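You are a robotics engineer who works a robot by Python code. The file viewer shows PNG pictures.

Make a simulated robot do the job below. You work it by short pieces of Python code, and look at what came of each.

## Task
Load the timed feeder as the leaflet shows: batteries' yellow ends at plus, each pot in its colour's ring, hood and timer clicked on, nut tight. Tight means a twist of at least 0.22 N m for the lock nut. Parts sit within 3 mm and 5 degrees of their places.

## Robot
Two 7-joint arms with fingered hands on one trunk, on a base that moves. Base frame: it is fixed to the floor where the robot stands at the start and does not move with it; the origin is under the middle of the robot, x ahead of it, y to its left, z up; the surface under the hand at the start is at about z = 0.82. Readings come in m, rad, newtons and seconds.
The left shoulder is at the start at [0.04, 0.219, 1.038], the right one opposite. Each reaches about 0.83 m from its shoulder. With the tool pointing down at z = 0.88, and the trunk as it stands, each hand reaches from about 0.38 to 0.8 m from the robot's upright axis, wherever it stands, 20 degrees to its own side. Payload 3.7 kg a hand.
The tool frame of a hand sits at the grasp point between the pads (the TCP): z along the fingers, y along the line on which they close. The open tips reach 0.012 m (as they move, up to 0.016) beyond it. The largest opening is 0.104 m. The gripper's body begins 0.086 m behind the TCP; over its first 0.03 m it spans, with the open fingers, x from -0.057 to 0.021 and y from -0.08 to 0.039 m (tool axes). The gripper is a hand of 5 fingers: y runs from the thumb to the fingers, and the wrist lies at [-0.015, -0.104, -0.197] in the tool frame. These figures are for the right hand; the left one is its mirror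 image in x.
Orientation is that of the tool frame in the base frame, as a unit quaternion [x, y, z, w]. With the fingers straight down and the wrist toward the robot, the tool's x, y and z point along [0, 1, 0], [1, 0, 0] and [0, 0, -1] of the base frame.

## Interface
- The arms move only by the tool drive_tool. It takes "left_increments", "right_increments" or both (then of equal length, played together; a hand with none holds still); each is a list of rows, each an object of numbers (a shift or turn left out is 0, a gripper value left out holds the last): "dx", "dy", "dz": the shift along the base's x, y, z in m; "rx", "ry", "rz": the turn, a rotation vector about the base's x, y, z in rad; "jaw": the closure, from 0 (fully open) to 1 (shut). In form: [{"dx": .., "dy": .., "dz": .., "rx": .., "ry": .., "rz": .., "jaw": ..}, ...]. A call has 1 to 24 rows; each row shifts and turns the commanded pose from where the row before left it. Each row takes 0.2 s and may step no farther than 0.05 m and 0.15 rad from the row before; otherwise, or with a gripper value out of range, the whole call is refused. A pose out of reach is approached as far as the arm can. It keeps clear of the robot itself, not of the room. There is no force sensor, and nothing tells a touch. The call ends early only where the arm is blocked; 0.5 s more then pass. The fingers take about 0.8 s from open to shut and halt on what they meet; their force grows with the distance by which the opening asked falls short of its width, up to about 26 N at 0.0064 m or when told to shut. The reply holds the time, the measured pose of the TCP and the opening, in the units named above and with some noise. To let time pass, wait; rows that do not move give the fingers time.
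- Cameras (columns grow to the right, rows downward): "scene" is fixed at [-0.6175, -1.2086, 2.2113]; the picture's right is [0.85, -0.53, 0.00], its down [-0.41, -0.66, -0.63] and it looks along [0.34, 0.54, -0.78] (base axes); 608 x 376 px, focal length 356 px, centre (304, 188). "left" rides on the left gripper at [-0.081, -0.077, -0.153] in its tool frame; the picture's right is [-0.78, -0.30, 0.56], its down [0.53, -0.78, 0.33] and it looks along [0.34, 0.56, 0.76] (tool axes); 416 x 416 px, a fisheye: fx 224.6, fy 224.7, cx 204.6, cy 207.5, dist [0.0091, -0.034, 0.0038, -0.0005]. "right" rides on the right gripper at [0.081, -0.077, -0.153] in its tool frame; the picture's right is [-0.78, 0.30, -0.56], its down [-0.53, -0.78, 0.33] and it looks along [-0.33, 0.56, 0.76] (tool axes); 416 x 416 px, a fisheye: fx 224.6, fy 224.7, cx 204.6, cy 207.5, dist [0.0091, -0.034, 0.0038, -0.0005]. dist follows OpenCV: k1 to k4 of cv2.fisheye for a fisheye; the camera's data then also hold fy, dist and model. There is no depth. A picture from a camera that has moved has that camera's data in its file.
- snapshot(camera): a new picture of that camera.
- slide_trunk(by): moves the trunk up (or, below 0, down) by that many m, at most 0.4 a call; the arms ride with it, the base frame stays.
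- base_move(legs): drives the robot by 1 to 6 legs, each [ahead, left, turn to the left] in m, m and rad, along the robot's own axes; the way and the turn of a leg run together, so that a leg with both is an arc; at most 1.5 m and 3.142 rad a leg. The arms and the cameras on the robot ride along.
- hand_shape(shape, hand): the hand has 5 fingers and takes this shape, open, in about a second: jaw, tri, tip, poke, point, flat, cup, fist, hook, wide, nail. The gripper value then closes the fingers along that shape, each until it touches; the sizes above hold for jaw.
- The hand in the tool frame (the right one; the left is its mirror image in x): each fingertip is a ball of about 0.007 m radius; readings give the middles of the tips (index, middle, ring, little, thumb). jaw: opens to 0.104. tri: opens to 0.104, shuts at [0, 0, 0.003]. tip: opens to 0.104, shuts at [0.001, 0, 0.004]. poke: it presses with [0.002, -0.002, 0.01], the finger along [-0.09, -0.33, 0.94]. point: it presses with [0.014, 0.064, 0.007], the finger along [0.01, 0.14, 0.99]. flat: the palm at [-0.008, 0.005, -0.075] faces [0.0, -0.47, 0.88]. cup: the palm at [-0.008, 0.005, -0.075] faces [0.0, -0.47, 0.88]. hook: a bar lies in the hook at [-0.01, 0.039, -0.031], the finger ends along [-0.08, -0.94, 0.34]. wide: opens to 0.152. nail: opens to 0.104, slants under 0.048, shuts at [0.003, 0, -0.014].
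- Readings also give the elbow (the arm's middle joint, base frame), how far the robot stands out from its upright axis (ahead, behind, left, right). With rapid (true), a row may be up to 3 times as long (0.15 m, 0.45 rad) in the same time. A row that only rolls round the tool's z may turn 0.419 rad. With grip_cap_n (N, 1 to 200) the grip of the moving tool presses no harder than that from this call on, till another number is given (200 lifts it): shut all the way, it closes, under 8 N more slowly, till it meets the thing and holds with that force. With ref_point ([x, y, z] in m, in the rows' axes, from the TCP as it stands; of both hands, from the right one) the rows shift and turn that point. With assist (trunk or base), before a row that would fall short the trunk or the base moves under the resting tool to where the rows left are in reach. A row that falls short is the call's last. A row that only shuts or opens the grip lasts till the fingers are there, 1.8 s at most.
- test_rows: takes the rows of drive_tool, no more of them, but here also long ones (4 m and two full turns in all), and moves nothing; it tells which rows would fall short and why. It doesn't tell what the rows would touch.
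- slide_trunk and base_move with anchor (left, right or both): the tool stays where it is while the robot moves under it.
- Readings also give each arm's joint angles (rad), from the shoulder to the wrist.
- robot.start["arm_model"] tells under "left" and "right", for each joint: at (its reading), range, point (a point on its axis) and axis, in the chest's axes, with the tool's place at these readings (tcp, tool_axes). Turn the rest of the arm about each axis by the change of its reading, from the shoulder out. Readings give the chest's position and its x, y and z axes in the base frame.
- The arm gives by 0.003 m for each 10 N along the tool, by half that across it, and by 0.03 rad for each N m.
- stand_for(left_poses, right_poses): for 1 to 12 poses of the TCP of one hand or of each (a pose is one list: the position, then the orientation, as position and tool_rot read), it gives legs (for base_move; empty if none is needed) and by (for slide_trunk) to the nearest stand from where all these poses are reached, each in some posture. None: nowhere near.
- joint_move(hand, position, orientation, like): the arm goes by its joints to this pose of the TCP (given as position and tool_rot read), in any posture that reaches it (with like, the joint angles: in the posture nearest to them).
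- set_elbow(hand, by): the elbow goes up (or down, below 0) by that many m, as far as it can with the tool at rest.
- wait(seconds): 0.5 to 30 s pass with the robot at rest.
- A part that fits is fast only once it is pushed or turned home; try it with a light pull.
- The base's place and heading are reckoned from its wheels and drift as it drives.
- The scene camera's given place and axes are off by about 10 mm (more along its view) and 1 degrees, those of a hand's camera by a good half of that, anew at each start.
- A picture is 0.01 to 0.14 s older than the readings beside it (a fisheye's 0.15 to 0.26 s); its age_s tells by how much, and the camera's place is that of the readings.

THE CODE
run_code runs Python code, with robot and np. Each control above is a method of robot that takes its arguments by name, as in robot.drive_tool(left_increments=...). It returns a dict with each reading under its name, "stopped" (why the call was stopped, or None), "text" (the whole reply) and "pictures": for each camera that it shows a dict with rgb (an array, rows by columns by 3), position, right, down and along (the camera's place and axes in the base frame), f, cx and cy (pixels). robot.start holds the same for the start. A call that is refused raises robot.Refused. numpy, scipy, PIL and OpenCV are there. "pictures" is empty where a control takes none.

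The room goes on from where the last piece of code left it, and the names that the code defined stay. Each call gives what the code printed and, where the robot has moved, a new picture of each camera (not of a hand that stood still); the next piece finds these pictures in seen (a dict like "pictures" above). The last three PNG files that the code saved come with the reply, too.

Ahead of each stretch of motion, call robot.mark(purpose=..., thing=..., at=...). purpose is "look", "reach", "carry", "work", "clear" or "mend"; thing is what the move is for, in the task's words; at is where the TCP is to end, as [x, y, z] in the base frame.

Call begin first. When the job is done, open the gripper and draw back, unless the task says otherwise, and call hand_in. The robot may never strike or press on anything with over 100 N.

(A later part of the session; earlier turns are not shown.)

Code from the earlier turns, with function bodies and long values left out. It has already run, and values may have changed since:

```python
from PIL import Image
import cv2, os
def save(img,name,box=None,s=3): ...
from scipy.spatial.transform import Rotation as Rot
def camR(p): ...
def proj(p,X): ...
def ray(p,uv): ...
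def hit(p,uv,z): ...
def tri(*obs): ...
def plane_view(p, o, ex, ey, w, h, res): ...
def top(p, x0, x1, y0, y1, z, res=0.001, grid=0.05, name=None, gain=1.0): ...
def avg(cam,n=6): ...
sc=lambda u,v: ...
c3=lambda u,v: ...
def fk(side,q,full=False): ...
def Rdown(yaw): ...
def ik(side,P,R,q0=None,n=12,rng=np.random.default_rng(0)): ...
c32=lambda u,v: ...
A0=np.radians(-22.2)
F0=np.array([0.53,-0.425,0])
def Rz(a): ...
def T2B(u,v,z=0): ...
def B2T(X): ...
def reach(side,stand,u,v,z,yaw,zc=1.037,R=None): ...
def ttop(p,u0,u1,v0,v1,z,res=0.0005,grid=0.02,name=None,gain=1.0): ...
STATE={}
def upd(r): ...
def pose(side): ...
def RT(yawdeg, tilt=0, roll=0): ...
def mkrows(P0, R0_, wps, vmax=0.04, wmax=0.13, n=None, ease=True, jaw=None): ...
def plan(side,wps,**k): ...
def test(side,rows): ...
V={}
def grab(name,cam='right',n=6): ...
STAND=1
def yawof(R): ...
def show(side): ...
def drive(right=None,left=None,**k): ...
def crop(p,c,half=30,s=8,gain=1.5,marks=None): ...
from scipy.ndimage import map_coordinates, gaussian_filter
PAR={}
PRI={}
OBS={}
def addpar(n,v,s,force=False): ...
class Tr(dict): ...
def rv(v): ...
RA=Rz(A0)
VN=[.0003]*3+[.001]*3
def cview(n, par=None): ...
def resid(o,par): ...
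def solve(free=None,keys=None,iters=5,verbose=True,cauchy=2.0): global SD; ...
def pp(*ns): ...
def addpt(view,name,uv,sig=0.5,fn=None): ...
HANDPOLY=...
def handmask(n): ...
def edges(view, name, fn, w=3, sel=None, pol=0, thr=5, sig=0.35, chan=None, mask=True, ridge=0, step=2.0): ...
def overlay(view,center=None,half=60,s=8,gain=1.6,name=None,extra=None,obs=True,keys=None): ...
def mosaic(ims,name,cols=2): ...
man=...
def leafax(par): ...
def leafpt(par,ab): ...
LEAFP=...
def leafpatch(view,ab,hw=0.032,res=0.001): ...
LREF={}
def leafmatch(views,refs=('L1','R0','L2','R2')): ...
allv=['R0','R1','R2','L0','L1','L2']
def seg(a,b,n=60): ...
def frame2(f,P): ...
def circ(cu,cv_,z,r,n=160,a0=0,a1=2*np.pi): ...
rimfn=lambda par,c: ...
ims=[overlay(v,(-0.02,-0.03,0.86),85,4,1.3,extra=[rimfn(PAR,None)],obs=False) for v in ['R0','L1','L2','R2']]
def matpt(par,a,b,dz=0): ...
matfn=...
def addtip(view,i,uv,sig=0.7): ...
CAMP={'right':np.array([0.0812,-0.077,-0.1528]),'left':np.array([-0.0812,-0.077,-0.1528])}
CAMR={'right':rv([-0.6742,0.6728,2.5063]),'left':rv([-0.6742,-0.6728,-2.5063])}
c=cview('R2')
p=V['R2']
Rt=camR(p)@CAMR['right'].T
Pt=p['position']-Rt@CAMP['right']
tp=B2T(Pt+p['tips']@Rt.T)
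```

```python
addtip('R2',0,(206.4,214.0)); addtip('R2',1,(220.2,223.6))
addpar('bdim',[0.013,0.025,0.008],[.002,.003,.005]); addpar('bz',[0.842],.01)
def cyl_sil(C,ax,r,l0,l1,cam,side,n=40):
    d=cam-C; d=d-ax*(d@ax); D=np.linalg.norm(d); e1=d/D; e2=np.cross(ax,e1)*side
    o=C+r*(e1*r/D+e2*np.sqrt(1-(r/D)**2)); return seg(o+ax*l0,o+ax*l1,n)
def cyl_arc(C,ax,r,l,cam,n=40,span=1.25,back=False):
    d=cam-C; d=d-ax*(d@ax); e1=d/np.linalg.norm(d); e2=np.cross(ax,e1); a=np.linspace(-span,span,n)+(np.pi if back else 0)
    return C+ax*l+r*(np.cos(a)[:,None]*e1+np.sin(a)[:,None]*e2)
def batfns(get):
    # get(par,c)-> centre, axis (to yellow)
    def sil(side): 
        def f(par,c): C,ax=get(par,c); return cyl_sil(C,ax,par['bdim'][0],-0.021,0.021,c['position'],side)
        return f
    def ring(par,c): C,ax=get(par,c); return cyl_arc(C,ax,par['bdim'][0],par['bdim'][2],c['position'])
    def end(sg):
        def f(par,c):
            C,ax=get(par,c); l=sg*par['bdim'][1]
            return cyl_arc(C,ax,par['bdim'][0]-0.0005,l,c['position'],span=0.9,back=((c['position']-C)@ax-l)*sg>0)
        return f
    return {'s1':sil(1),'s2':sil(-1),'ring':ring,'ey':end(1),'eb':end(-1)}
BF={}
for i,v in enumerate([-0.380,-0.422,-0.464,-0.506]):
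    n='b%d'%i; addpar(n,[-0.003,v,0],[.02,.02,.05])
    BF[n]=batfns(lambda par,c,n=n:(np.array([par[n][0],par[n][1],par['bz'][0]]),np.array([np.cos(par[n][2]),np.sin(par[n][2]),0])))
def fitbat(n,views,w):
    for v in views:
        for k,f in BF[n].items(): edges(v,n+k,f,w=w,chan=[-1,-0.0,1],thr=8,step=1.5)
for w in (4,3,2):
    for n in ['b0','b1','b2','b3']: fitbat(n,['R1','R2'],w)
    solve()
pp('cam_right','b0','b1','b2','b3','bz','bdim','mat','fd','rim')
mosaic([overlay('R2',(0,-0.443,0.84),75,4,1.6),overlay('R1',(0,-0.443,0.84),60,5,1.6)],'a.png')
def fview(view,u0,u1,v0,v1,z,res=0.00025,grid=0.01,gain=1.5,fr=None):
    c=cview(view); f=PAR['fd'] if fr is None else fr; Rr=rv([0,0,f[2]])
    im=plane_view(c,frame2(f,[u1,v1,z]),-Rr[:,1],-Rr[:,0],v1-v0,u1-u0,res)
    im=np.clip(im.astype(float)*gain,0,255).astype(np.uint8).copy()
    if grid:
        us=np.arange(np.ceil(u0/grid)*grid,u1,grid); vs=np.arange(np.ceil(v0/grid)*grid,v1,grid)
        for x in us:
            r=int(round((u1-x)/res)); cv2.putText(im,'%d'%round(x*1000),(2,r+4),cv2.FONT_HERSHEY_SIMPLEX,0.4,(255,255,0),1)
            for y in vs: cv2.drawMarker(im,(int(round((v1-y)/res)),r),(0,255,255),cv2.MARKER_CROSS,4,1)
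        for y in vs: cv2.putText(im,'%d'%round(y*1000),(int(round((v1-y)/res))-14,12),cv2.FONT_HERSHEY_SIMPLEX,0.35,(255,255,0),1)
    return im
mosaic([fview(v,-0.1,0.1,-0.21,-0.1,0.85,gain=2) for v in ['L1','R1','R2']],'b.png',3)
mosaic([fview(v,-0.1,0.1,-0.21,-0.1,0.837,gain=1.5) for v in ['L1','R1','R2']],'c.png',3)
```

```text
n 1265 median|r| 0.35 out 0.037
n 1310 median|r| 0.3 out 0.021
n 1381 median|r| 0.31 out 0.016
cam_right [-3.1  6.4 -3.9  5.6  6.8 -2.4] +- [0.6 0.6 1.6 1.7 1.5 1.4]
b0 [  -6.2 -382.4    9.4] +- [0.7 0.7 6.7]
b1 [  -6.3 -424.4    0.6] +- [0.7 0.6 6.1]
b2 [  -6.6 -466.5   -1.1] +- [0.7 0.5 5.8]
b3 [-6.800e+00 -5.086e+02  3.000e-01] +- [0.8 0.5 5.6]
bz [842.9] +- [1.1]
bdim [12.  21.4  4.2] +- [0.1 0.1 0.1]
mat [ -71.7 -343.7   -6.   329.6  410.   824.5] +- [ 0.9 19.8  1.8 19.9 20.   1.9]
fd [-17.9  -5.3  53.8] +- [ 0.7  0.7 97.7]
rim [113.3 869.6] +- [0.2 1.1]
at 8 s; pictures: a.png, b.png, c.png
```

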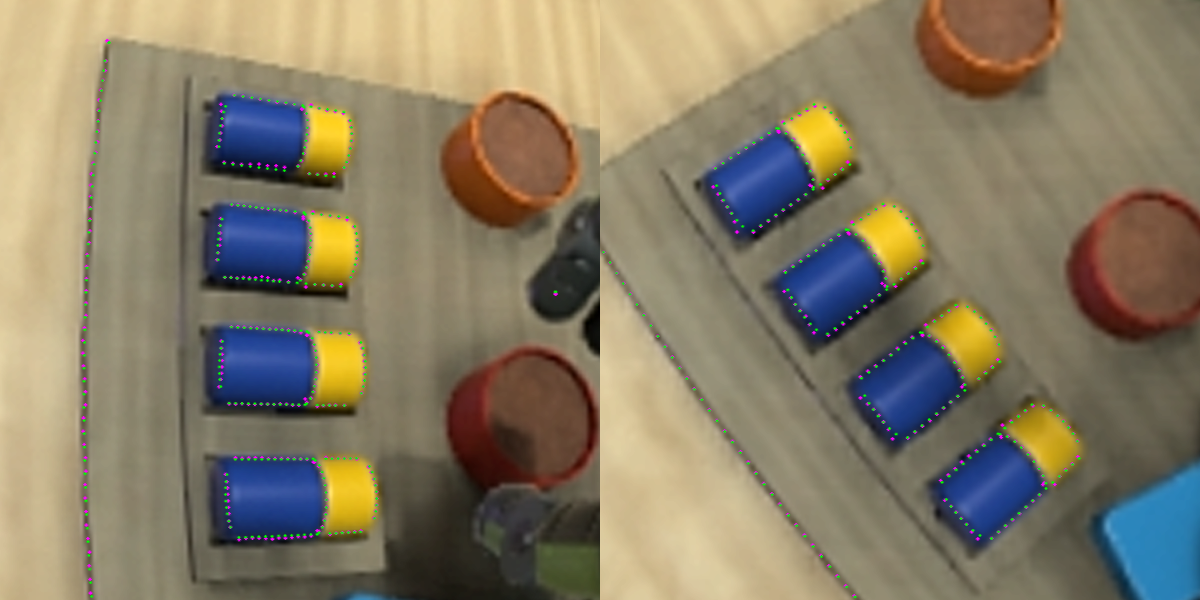

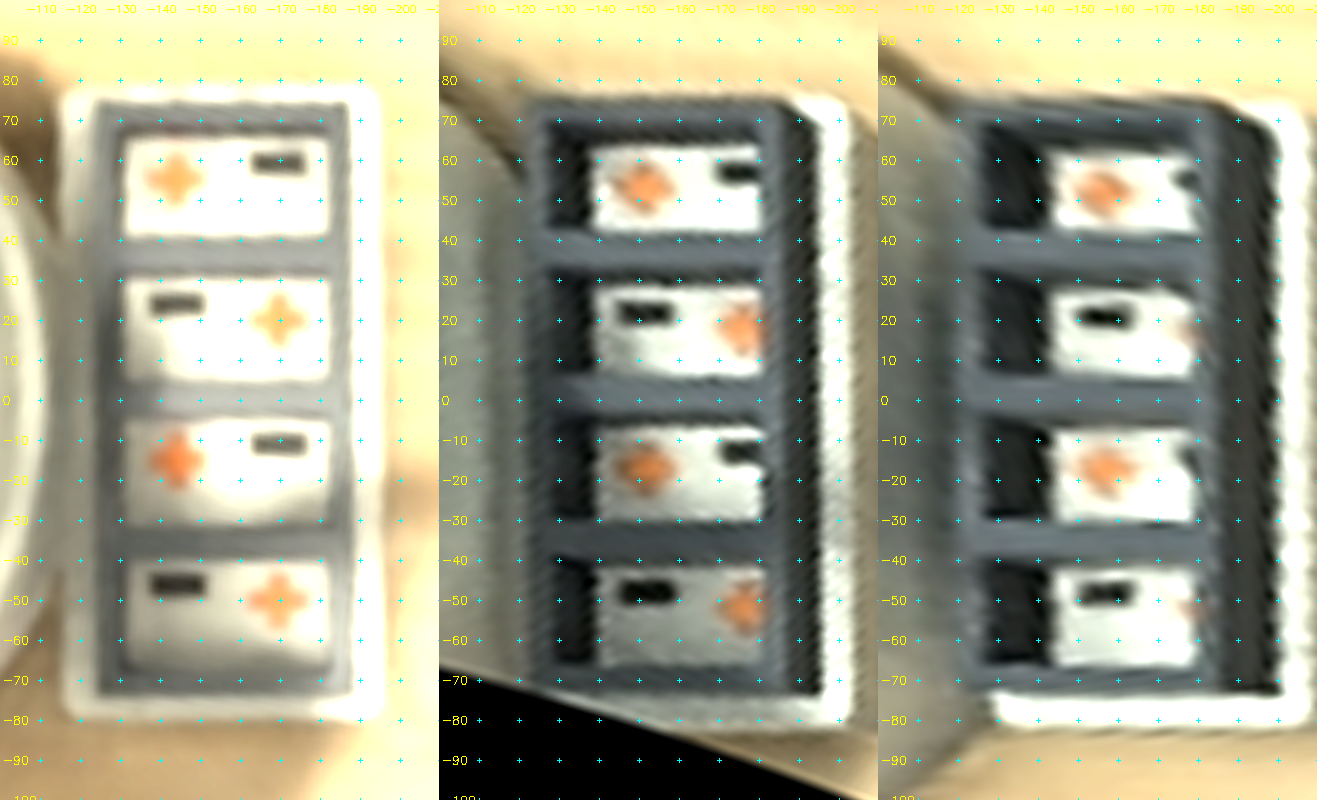

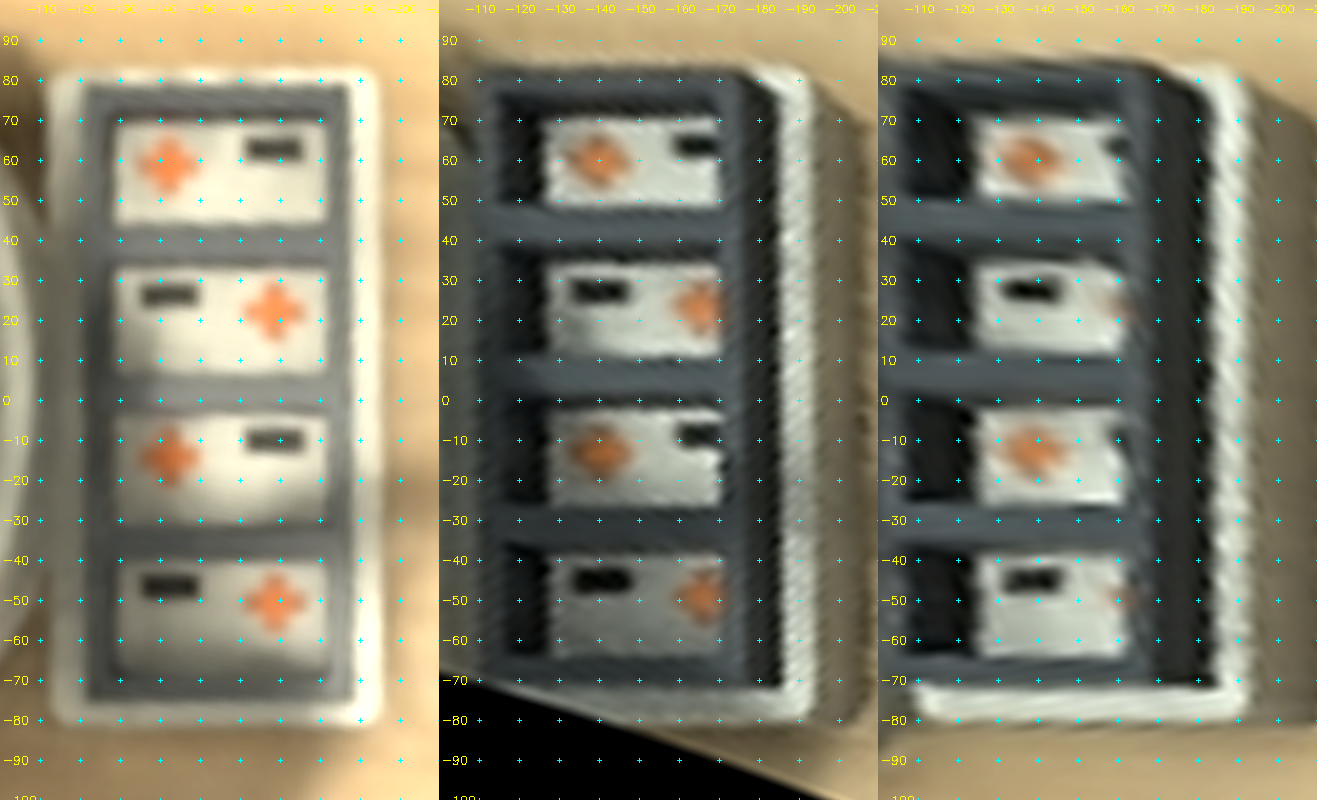

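```python
def batfns(get):
    def sil(side): 
        def f(par,c): C,ax=get(par,c); return cyl_sil(C,ax,par['bdim'][0],-0.021,0.021,c['position'],side)
        return f
    def ring(par,c): C,ax=get(par,c); return cyl_arc(C,ax,par['bdim'][0],par['bdim'][2],c['position'],span=1.0)
    def end(sg):
        def f(par,c):
            C,ax=get(par,c); l=sg*par['bdim'][1]
            return cyl_arc(C,ax,par['bdim'][0]-0.0005,l,c['position'],span=0.8)
        return f
    return {'s1':sil(1),'s2':sil(-1),'ring':ring,'ey':end(1),'eb':end(-1)}
for i in range(4):
    n='b%d'%i; PAR[n][0]=-0.0095
    BF[n]=batfns(lambda par,c,n=n:(np.array([par[n][0],par[n][1],par['bz'][0]]),np.array([np.cos(par[n][2]),np.sin(par[n][2]),0])))
PAR['bdim'][:]=[0.0128,0.0245,0.007]
def fitbat(n,views,w):
    for v in views:
        for k,f in BF[n].items(): edges(v,n+k,f,w=w,thr=5,step=1.5)
for w in (2,1.5):
    for n in ['b0','b1','b2','b3']: fitbat(n,['R1','R2'],w)
    solve()
pp('cam_right','b0','b1','b2','b3','bz','bdim','mat','fd','rim')
mosaic([overlay('R2',(0,-0.487,0.84),40,8,1.9),overlay('R1',(0,-0.487,0.84),32,10,1.9)],'a.png')
robot.mark(purpose="reach",thing="battery",at=list(T2B(-0.009,-0.5086,0.85)))
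r=robot.slide_trunk(by=0.11,anchor='both'); upd(r); show('right'); show('left'); print(r['stopped'],STATE['right_elbow'],STATE['left_elbow'])
```

```text
n 1310 median|r| 0.34 out 0.026
n 1390 median|r| 0.35 out 0.017
cam_right [-2.5  6.7 -0.9  6.4  5.3 -4.6] +- [0.6 0.6 1.6 1.7 1.5 1.4]
b0 [  -7.8 -385.    -2.6] +- [0.7 0.7 6.1]
b1 [  -7.7 -426.4   -5.6] +- [0.7 0.6 6. ]
b2 [  -7.9 -467.8  -13.1] +- [0.7 0.5 6. ]
b3 [  -7.9 -509.1  -23.5] +- [0.8 0.5 5.7]
bz [841.] +- [1.2]
bdim [13.9 23.4  6.5] +- [0.1 0.1 0.1]
mat [ -70.2 -354.2   -3.9  335.9  410.   822. ] +- [ 0.9 15.8  2.  16.6 20.   1.9]
fd [-17.3  -6.   43.5] +- [ 0.7  0.7 97.3]
rim [113.1 867.5] +- [0.3 1.1]
right T [   8.6 -504.1  962.7] yaw 59.99 zaxis [ 2.e-03 -1.e-04 -1.e+00] open 0.0394 q [0.002, 0.962, 0.553, 2.086, 1.457, -1.691, -0.353] chest z 1.146 t 10.4
left T [ -70.8  270.2 1029.8] yaw -19.79 zaxis [-2.8e-03 -1.0e-04 -1.0e+00] open 0.1038 q [1.37, 0.955, -0.923, 1.22, 1.607, -1.419, -0.522] chest z 1.146 t 10.4
None [0.0483, -0.9948, 0.9725] [0.2257, -0.0414, 1.1192]
at 10 s; pictures: scene, a.png
```

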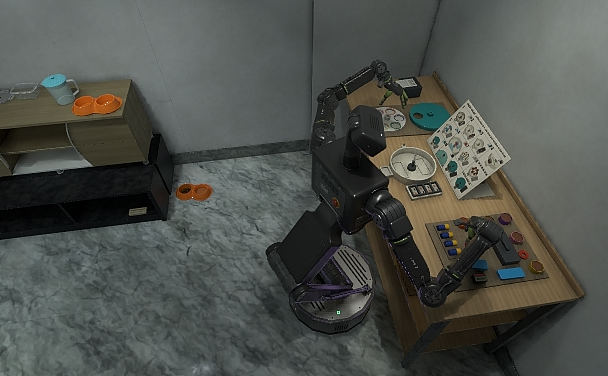

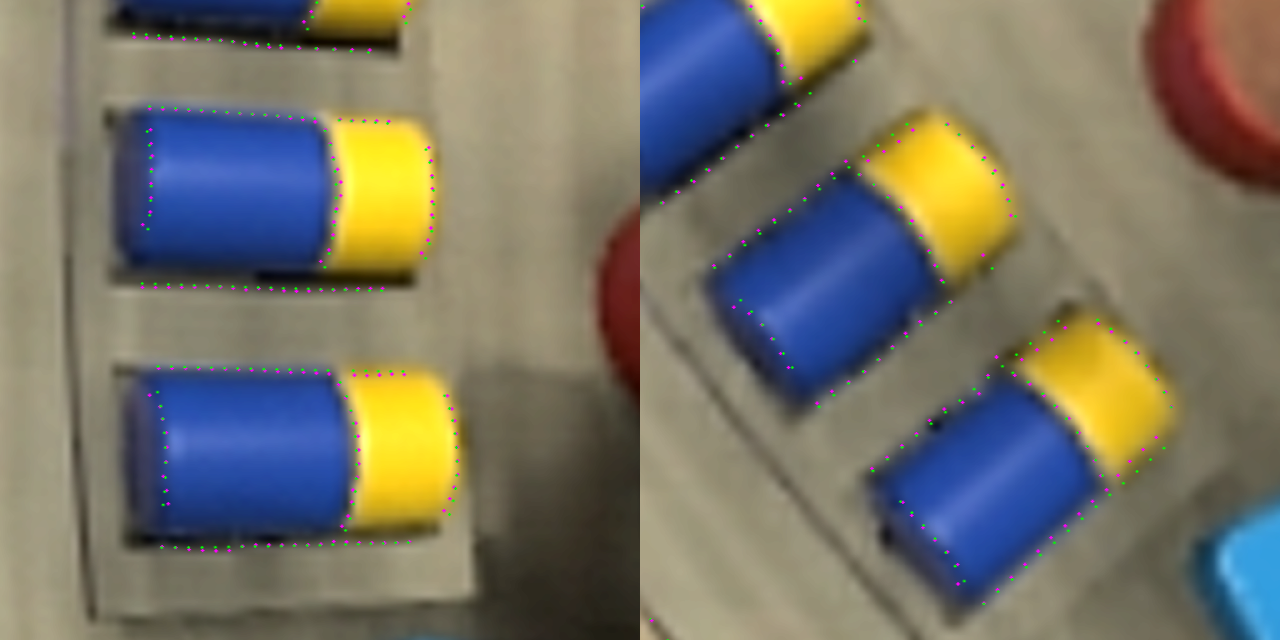

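```python
def fitbat(n,views,w):
    for v in views:
        for k,f in BF[n].items():
            if k in('s1','s2'): edges(v,n+k,f,w=w,chan=[-1,0,1],thr=8,step=1.5)
            else: edges(v,n+k,f,w=w,thr=5,step=1.5)
PAR['bdim'][0]=0.0122
for i,v in enumerate([-0.3824,-0.4244,-0.4665,-0.5086]): PAR['b%d'%i][1:]=[v,0]
for w in (2,1.5):
    for n in ['b0','b1','b2','b3']: fitbat(n,['R1','R2'],w)
    solve()
pp('cam_right','b0','b1','b2','b3','bz','bdim','mat','fd','rim')
def jawfor(op): return 1-op/0.1037
def go(side,wps,**k):
    # waypoints in the table frame: (u,v,z,yaw[,tilt,roll])
    W_=[(T2B(*w[:3]),RT(*w[3:]) if np.isscalar(w[3]) else RA@w[3]) for w in wps]
    return plan(side,W_,**k)
rows=go('right',[(-0.008,-0.5086,0.882,90)],jaw=jawfor(0.030))
drive(rows); print(STATE['right_elbow'],STATE['right_fingertips'])
grab('R3'); 
def tcpT(view):
    p=V[view]; Rt=camR(p)@CAMR[p['cam']].T; Pt=p['position']-Rt@CAMP[p['cam']]
    s=PAR['stand%d'%p['stand']]; Rs=rv([0,0,s[2]])
    return Rs@B2T(Pt)+np.array([s[0],s[1],0]),Rs@RA.T@Rt
def tipsT(view): P,R=tcpT(view); return P+V[view]['tips']@R.T
P,R=tcpT('R3'); print(P,R)
c=cview('R3')
overlay('R3',(195,225),75,8,1.9,'a.png',extra=[tipsT('R3')]+[f(PAR,c) for n in('b2','b3') for f in BF[n].values()])
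```

```text
n 1366 median|r| 0.3 out 0.018
n 1365 median|r| 0.3 out 0.012
cam_right [-3.   6.5 -3.5  5.8  6.5 -2.6] +- [0.6 0.6 1.6 1.7 1.5 1.4]
b0 [  -8.5 -382.5    8.6] +- [0.7 0.7 6.3]
b1 [  -8.5 -424.5    4.8] +- [0.7 0.6 5.9]
b2 [  -8.9 -466.5   -2.7] +- [0.7 0.5 5.4]
b3 [  -8.9 -508.5    2.4] +- [0.8 0.5 5.4]
bz [842.9] +- [1.1]
bdim [12.1 23.6  6.6] +- [0.1 0.1 0.1]
mat [ -71.5 -346.9   -5.7  332.2  410.   824. ] +- [ 0.9 18.9  1.9 19.  20.   1.9]
fd [-17.9  -5.3  51.3] +- [ 0.7  0.7 97.7]
rim [113.3 869.3] +- [0.2 1.1]
right T [  -6.8 -507.9  880.8] yaw 90.19 zaxis [-8.0e-04  3.9e-03 -1.0e+00] open 0.0307 q [-0.054, 0.902, 0.421, 1.901, 1.578, -1.724, -0.977] chest z 1.146 t 12.0
[0.0375, -0.9858, 0.955] [[0.0087, 0.0222, 0.0038], [-0.0083, 0.0224, 0.004], [-0.0245, -0.0074, -0.0556], [-0.0359, -0.0077, -0.0619], [0.0004, -0.0226, 0.0037]]
[-0.00720623 -0.50701792  0.88022394] [[-0.99999134 -0.00440657 -0.0015184 ]
 [-0.00438223  0.99994593  0.00308704]
 [ 0.00150556  0.00301708 -0.99990916]]
at 12 s; pictures: scene, right, a.png
```

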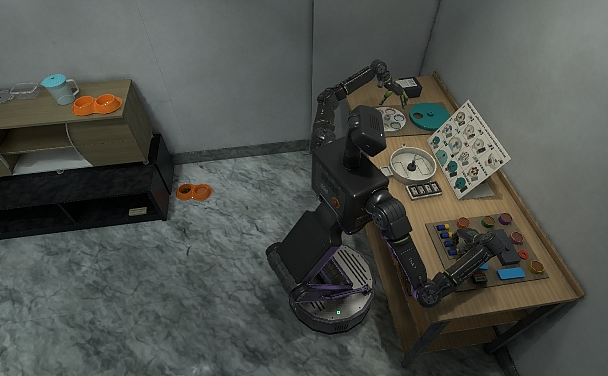

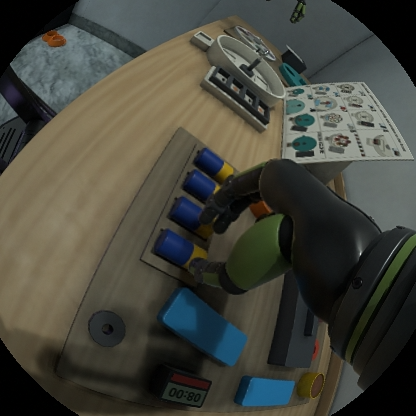

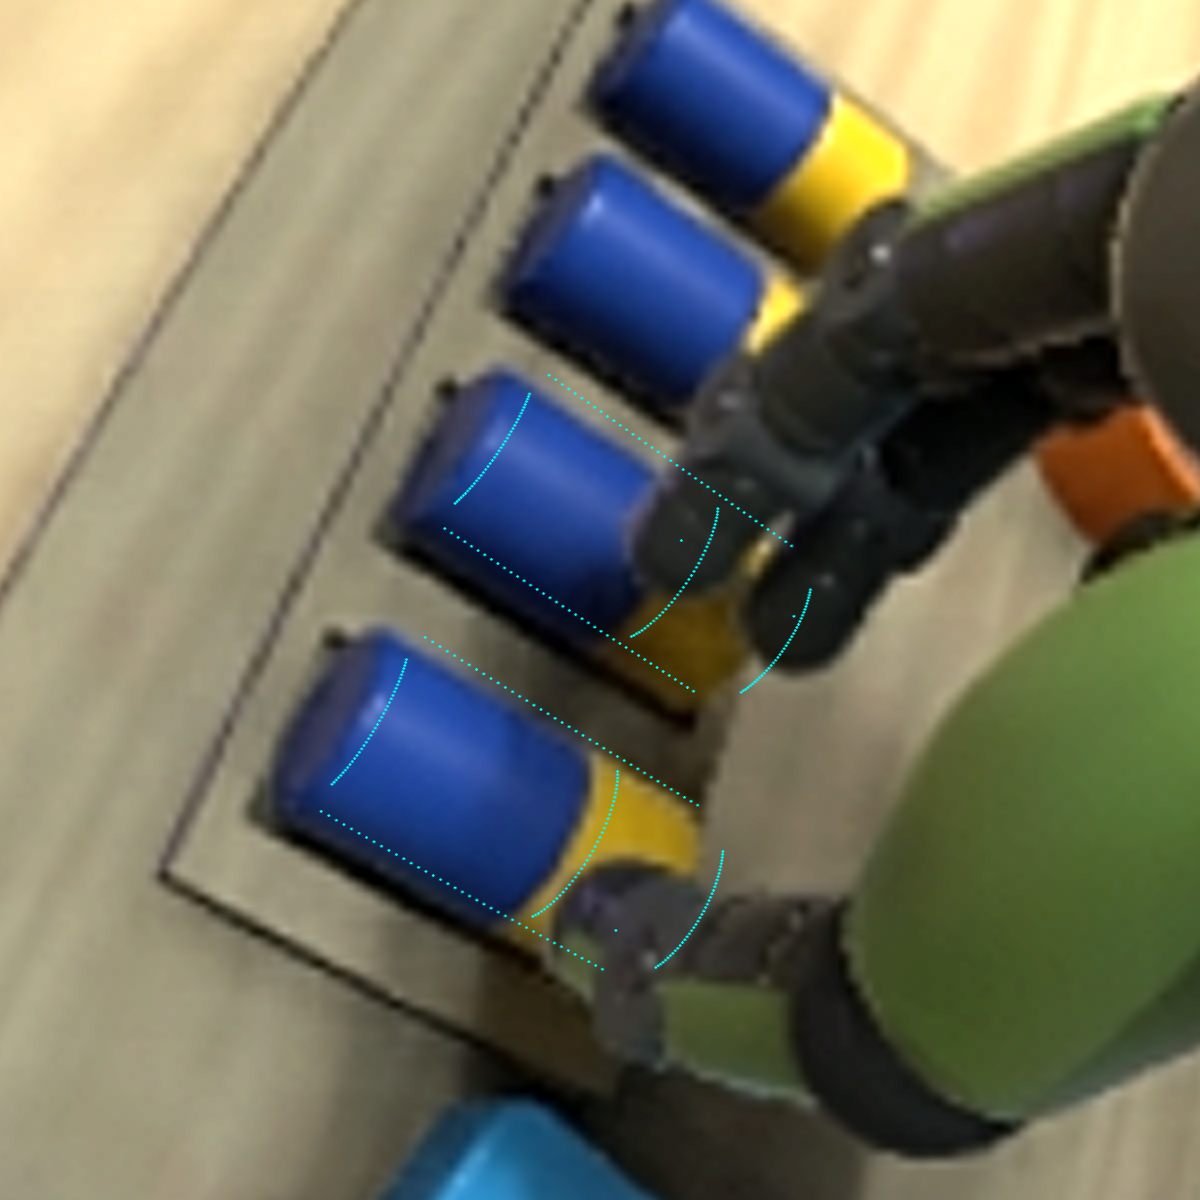

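```python
addpar('nut0',[-0.047,-0.607,0.84,0.016],[.02,.02,.02,.005])
nutfn=lambda par,c:circ(*par['nut0'][:3],par['nut0'][3],100)
def far(Cfn,lim=0.0):
    def s(X,c):
        C=Cfn(); d=(C-c['position'])[:2]; d=d/np.linalg.norm(d); e=(X-C)[:,:2]; e=e/np.linalg.norm(e,axis=1,keepdims=True); return e@d>lim
    return s
PAR['bz'][0]=0.839
for n in BF: PAR[n][0]=-0.0075; PAR[n][1]+=0.0005
leafmatch(['R3'])
edges('R3','rim',rimfn,w=2,ridge=1,thr=8); edges('R3','matN',matfn['matN'],w=3,ridge=-1,thr=5)
for w in (3,2,1.5):
    for n in ['b0','b1','b2','b3']: fitbat(n,['R1','R2','R3'],w)
    for n in ['b0','b1','b2']:
        for k in ('s1','s2'): OBS.pop(('R3',n+k),None)
    solve()
pp('cam_right','b0','b1','b2','b3','bz','bdim','mat','fd','rim',*['vn_'+v for v in V if v[0]!='S'])
mosaic([overlay('R3',(190,225),45,7,1.9,extra=[tipsT('R3')]),overlay('R2',(0,-0.487,0.84),40,8,1.9),overlay('R1',(0,-0.487,0.84),32,10,1.9),overlay('R3',(280,100),105,3,1.5)],'a.png')
```

```text
n 1550 median|r| 0.4 out 0.034
n 1569 median|r| 0.43 out 0.027
n 1574 median|r| 0.44 out 0.112
cam_right [-3.3  6.4 -7.2  3.6 10.4  0.4] +- [0.5 0.6 1.1 1.4 1.3 1.3]
b0 [  -8.6 -381.4    6.6] +- [0.4 0.6 6.4]
b1 [-8.70e+00 -4.24e+02 -1.00e-01] +- [0.4 0.5 5.8]
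b2 [  -8.9 -466.7   -4.4] +- [0.5 0.4 5.6]
b3 [  -9.  -509.5   -1.3] +- [0.5 0.4 4.3]
bz [840.4] +- [1.]
bdim [12.3 24.1  6.7] +- [0.1 0.1 0.1]
mat [ -74.  -384.4   -6.8  385.6  410.   823.6] +- [ 0.7 15.9  2.2 17.1 20.   1.8]
fd [-19.3  -4.8  77.4] +- [ 0.6  0.6 85.6]
rim [113.7 870.9] +- [0.2 1. ]
vn_R0 [-0.4  0.2  0.2 -1.7 -2.6 -0.6] +- [0.3 0.3 0.3 0.8 0.8 0.9]
vn_L0 [-0.1 -0.3 -0.1  1.   0.  -1.2] +- [0.3 0.3 0.3 0.9 0.9 0.9]
vn_R1 [ 0.1 -0.1 -0.   1.6 -0.5 -2.3] +- [0.3 0.3 0.3 0.8 0.8 0.7]
vn_L1 [ 0.   0.1  0.1 -0.4  0.3  0.8] +- [0.3 0.3 0.3 0.9 0.9 0.8]
vn_R2 [-0.2  0.3  0.2  3.1 -0.4 -3.6] +- [0.2 0.2 0.2 0.7 0.7 0.7]
vn_L2 [ 0.   0.2 -0.1 -0.6 -0.3  0.6] +- [0.3 0.3 0.3 0.9 0.9 0.8]
vn_R3 [ 0.5 -0.4 -0.4 -3.   3.6  6.6] +- [0.3 0.3 0.3 0.8 0.9 0.8]
at 12 s; pictures: a.png
```

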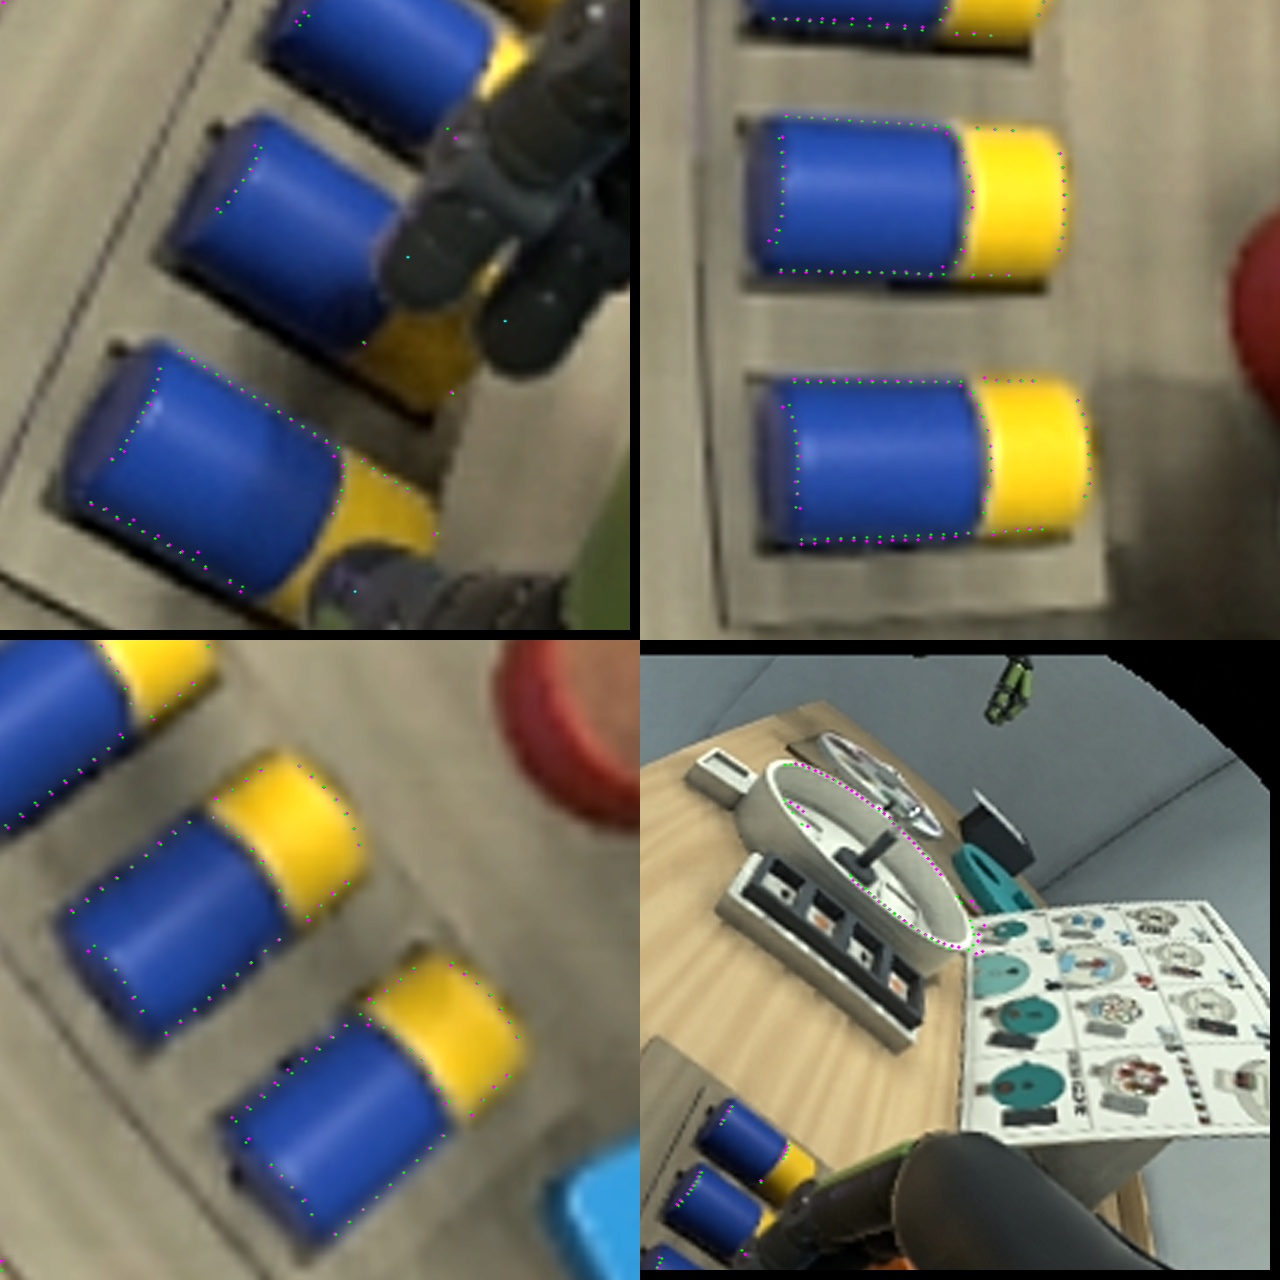

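```python
print(V['R3']['age_s'],V['R2']['age_s'])
r=robot.wait(seconds=0.5); upd(r); show('right')
grab('R3b'); print(V['R3b']['position']-V['R3']['position'],V['R3b']['along']-V['R3']['along'],V['R3b']['age_s'])
d=np.abs(V['R3b']['rgb'].astype(float)-V['R3']['rgb']).mean(2); print(d.mean(),d.max())
save(np.clip(d*6,0,255).astype(np.uint8),'a.png',None,2)
print(r['text'])
```

```text
0.197 0.19
right T [  -6.8 -508.   881.1] yaw 90.05 zaxis [-0.0031  0.0055 -1.    ] open 0.0307 q [-0.054, 0.902, 0.422, 1.901, 1.578, -1.724, -0.976] chest z 1.146 t 12.5
[-1.e-04  1.e-04  3.e-04] [ 0.0007 -0.001   0.    ] 0.176
5.6653337647929 145.33333333333334
t: 12.5
left_position: [0.5666, -0.1481, 1.0302]
left_tool_rot: [0.913, 0.408, -0.001, -0.002]
left_opening: 0.1038
left_shape: jaw
left_fingertips: [[-0.0055, 0.0582, 0.0027], [0.0117, 0.0587, 0.0041], [0.028, 0.0593, -0.0004], [0.0433, 0.0567, -0.0198], [0.0, -0.0594, 0.0019]]
left_joint angles: [1.37, 0.955, -0.923, 1.22, 1.607, -1.421, -0.522]
left_elbow: [0.2274, -0.0435, 1.1185]
right_position: [0.3318, -0.8928, 0.8811]
right_tool_rot: [0.192, 0.981, 0.003, -0.001]
right_opening: 0.0307
right_shape: tri
right_fingertips: [[0.0087, 0.0222, 0.0038], [-0.0083, 0.0224, 0.004], [-0.0245, -0.0074, -0.0556], [-0.0359, -0.0077, -0.0619], [0.0004, -0.0226, 0.0037]]
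right_joint angles: [-0.054, 0.902, 0.422, 1.901, 1.578, -1.724, -0.976]
right_elbow: [0.0375, -0.9858, 0.955]
trunk travel left (down, up): [-0.385, 0.086]
robot x, y, heading: [-0.007, -0.5089, -0.004]
stands out: [0.656, 0.355, 0.541, 0.548]
chest position: [-0.0079, -0.5113, 1.146]
chest axes: [[1.0, -0.0006, -0.0014], [0.0006, 1.0, 0.0001], [0.0014, -0.0001, 1.0]]
at 12 s; pictures: scene, a.png
```

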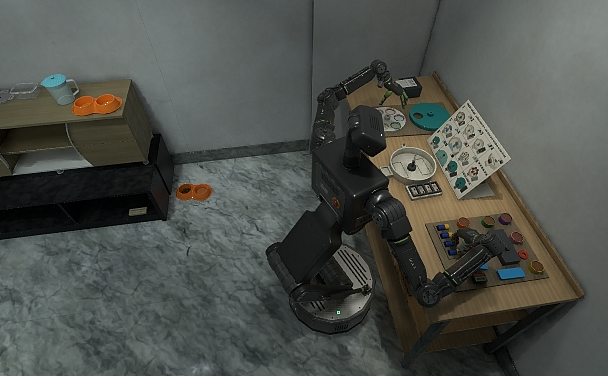

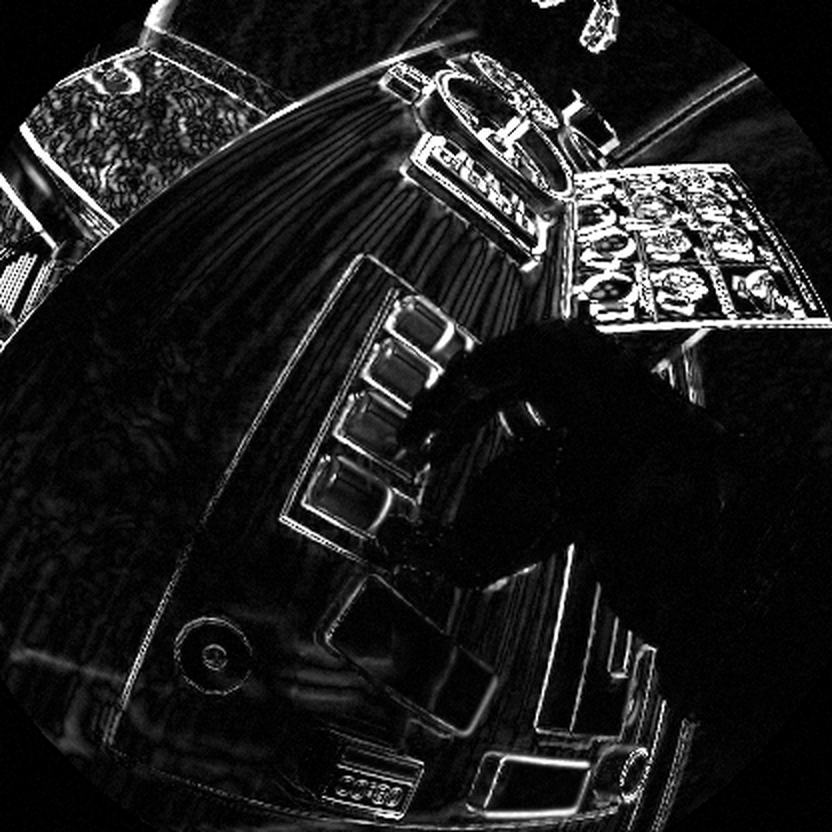

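```python
def dropview(v):
    for k in [k for k in OBS if k[0]==v]: OBS.pop(k)
dropview('R3')
for v in ('R2','L2'): addpar('vn_'+v,np.zeros(6),[.003]*3+[.01]*3,force=True)
solve()
for w in (3,2,1.5):
    leafmatch(['R3b'])
    edges('R3b','rim',rimfn,w=2,ridge=1,thr=8); edges('R3b','matN',matfn['matN'],w=w,ridge=-1,thr=5)
    for n in ['b0','b1','b2','b3']: fitbat(n,['R1','R2','R3b'],w)
    for n in ['b0','b1','b2']:
        for k in ('s1','s2'): OBS.pop(('R3b',n+k),None)
    solve()
pp('cam_right','cam_left','stand0','b0','b1','b2','b3','bz','bdim','mat','fd','rim',*['vn_'+v for v in V if v[0]!='S' and v!='R3'])
print(tcpT('R3b'))
mosaic([overlay('R3b',(190,225),45,7,1.9,extra=[tipsT('R3b')]),overlay('R2',(0,-0.487,0.84),40,8,1.9),overlay('R1',(0,-0.487,0.84),32,10,1.9),overlay('R3b',(280,100),105,3,1.5)],'a.png')
```

```text
n 1354 median|r| 0.29 out 0.011
n 1664 median|r| 0.28 out 0.022
n 1667 median|r| 0.29 out 0.014
n 1667 median|r| 0.28 out 0.01
cam_right [-3.3  6.2 -6.2  5.2  7.7 -2.3] +- [0.6 0.7 1.1 2.5 1.7 3. ]
cam_left [-2.2 -3.5  4.5 -2.4  4.  12. ] +- [1.4 1.3 1.2 2.9 2.6 3.2]
stand0 [ 4.   1.5 -3. ] +- [1.9 1.7 1.8]
b0 [  -8.7 -381.3    6.9] +- [0.6 0.6 7.1]
b1 [  -8.8 -423.7    4.7] +- [0.5 0.5 6.8]
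b2 [  -9.1 -466.    -3.2] +- [0.5 0.4 6.5]
b3 [  -9.2 -508.4   -4.8] +- [0.5 0.4 5.6]
bz [842.] +- [1.]
bdim [12.2 23.8  6.7] +- [0.1 0.1 0.1]
mat [ -72.6 -356.9   -5.9  330.5  410.   824. ] +- [ 0.8 10.7  3.9 14.1 20.   1.8]
fd [-18.3  -1.4  98.5] +- [ 2.   1.5 35.9]
rim [114.2 868.9] +- [0.4 1.1]
vn_R0 [-0.3  0.1  0.1 -1.1 -1.5 -0.4] +- [0.3 0.3 0.3 0.9 0.8 0.9]
vn_L0 [-0.  -0.2 -0.1  0.5  0.1 -0.8] +- [0.3 0.3 0.3 0.9 0.9 0.9]
vn_R1 [ 0.3 -0.1  0.   1.1  0.4  0.4] +- [0.3 0.3 0.3 0.8 0.9 0.8]
vn_L1 [ 0.   0.1  0.1 -0.5 -0.   0.9] +- [0.3 0.3 0.3 0.9 0.9 0.9]
vn_R2 [-0.3 -0.2  0.9  1.7  2.  -0.5] +- [0.4 0.4 0.4 1.1 1.3 0.9]
vn_L2 [ 0.2  2.9 -2.4 -4.6 -3.2  0.4] +- [2.  1.8 1.4 2.8 2.8 1.8]
vn_R3b [ 0.   0.  -0.2  0.   1.2 -0.1] +- [0.3 0.3 0.3 0.9 0.8 0.8]
(array([-0.00721008, -0.50712901,  0.88051352]), array([[-1.0000129 , -0.0021094 , -0.00185949],
       [-0.00203896,  0.99994717,  0.00324597],
       [ 0.00174365,  0.00322045, -0.99995334]]))
at 12 s; pictures: a.png
```

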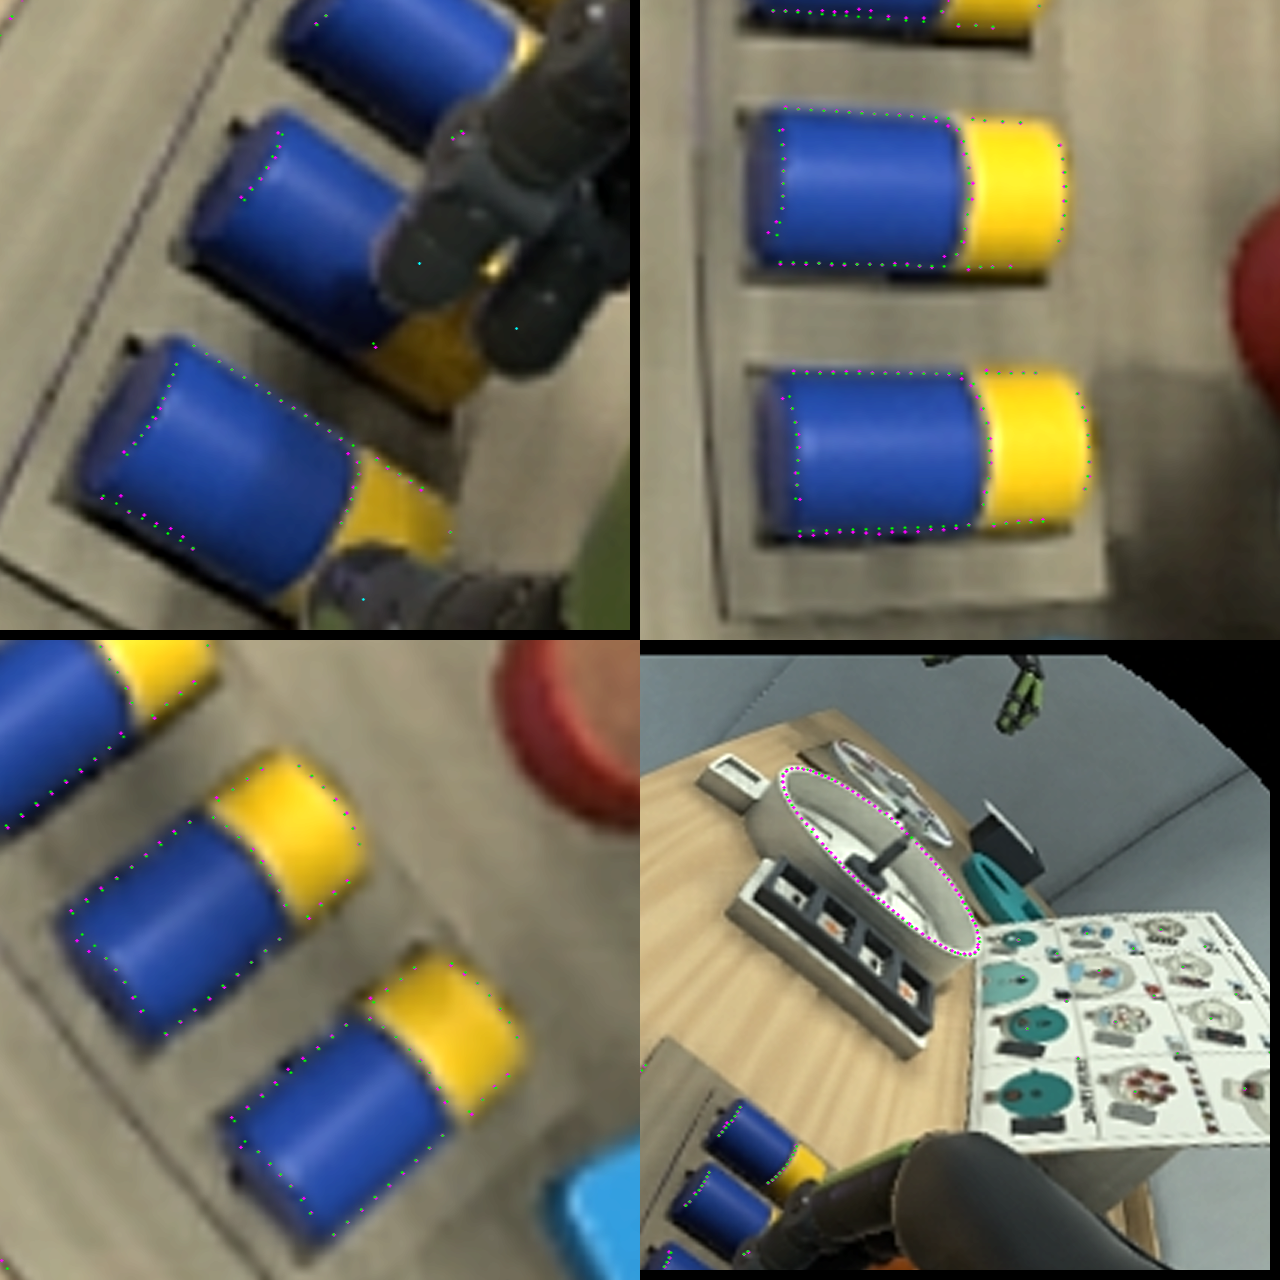

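```python
def campose(side):
    p=robot.snapshot(camera=side)['pictures'][side]
    Rt=Rot.from_matrix(camR(p)@CAMR[side].T).as_matrix(); return p['position']-Rt@CAMP[side],Rt
def pose(side):
    return campose(side)
def T2Bs(X):
    s=PAR['stand%d'%STAND]; return T2B(*(rv([0,0,s[2]]).T@(np.asarray(X,float)-np.array([s[0],s[1],0]))))
def B2Ts(X):
    s=PAR['stand%d'%STAND]; return rv([0,0,s[2]])@B2T(X)+np.array([s[0],s[1],0])
def RAs(): return RA@rv([0,0,PAR['stand%d'%STAND][2]]).T
def RTT(yawdeg,tilt=0,roll=0): return Rdown(np.radians(yawdeg))@Rot.from_euler('xy',[tilt,roll],degrees=True).as_matrix()
def poseT(side): P,R=pose(side); return B2Ts(P),RAs().T@R
def go(side,wps,**k):
    W_=[(T2Bs(w[:3]),RAs()@(RTT(*w[3:]) if np.isscalar(w[3]) else w[3])) for w in wps]
    return plan(side,W_,**k)
def show(side):
    P,R=poseT(side); print(side,'T',(P*1000).round(1),'yaw %.2f'%np.degrees(np.arctan2(R[1,1],R[0,1])),'z-axis',R[:2,2].round(4),'open',STATE[side+'_opening'],'q',STATE[side+'_joint angles'],'elbow',B2Ts(STATE[side+'_elbow']).round(3),'chest',STATE['chest position'][2],'t',STATE['t'])
Z={'dx':0.0}
def rest(n=2): return [dict(Z) for i in range(n)]
rows=go('right',[(-0.0092,-0.5084,0.872,89.8),(-0.0092,-0.5084,0.851,89.8)],vmax=0.012)
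drive(rows+rest(1))
r=drive([{'jaw':1.0}]+rest(2),grip_cap_n=12); print(STATE['right_fingertips'])
grab('R4'); c=cview('R4')
overlay('R4',(200,240),60,8,1.9,'a.png',extra=[tipsT('R4')]+[f(PAR,c) for n in('b2','b3') for f in BF[n].values()])
```

```text
right T [  -9.9 -509.   855.6] yaw 89.61 z-axis [0.0079 0.0027] open 0.0305 q [-0.103, 0.864, 0.417, 1.887, 1.529, -1.681, -1.033] elbow [-0.255 -0.7    0.946] chest 1.1462 t 13.5
right T [  -8.4 -508.2  854.4] yaw 89.65 z-axis [0.007  0.0026] open 0.0196 q [-0.103, 0.864, 0.415, 1.887, 1.527, -1.681, -1.033] elbow [-0.255 -0.7    0.946] chest 1.1452 t 15.0
[[0.0084, 0.0148, 0.0043], [-0.0094, 0.0131, 0.0032], [-0.0247, -0.0065, -0.0581], [-0.0382, -0.0087, -0.0647], [0.001, -0.0192, 0.0039]]
at 15 s; pictures: scene, right, a.png
```

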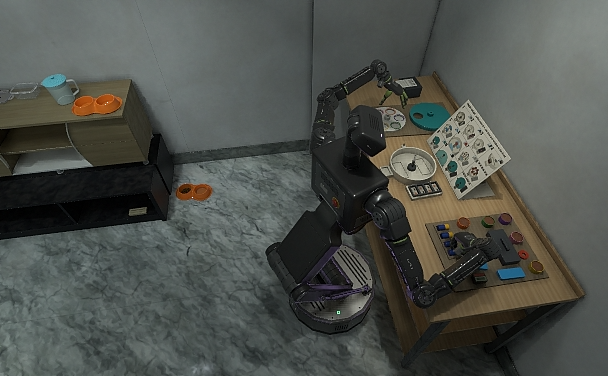

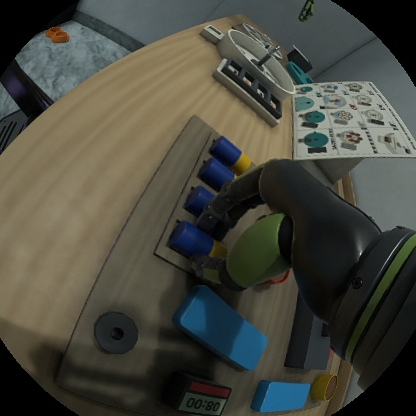

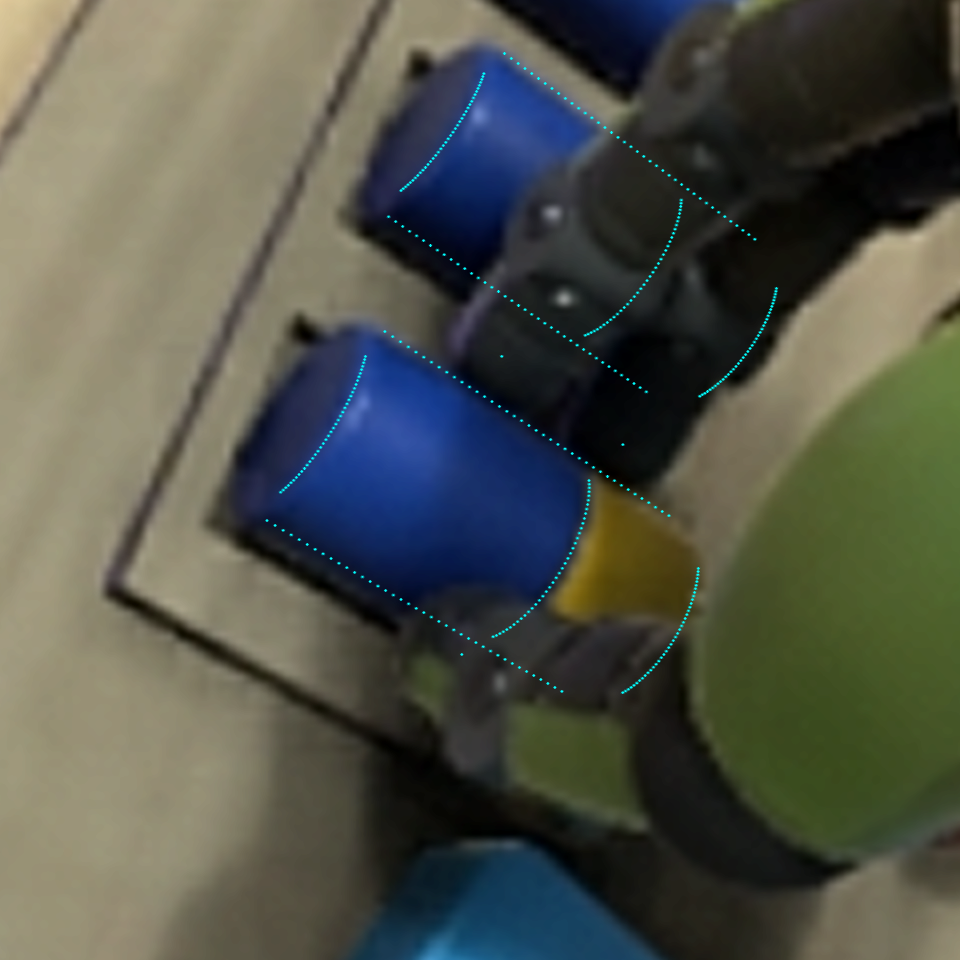

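```python
robot.mark(purpose="carry",thing="battery",at=list(T2B(-0.064,-0.16,0.87)))
rows=[{'dz':0.006},{'dz':0.010},{'dz':0.010}]+rest(2)
drive(rows); print(STATE['right_fingertips'])
grab('R5'); c=cview('R5')
P,R=tcpT('R5'); P4,R4_=tcpT('R4')
loc=(np.array([PAR['b3'][0],PAR['b3'][1],PAR['bz'][0]])-P4)@R4_; print(loc)
hf=batfns(lambda par,c:(P+R@loc,-R[:,0]))
overlay('R5',(200,240),60,8,1.9,'a.png',extra=[tipsT('R5')]+[f(PAR,c) for f in hf.values()])
```

```text
right T [  -9.9 -510.8  877.2] yaw 89.66 z-axis [ 0.0025 -0.0031] open 0.0 q [-0.08, 0.899, 0.436, 1.911, 1.567, -1.717, -0.981] elbow [-0.248 -0.705  0.952] chest 1.1452 t 16.5
[[0.0086, 0.0054, 0.0039], [-0.0085, 0.0036, 0.0042], [-0.0254, -0.0072, -0.055], [-0.0358, -0.0083, -0.0607], [0.0004, -0.0067, 0.0029]]
[ 0.00087136 -0.00019336  0.01241655]
at 17 s; pictures: scene, right, a.png
```

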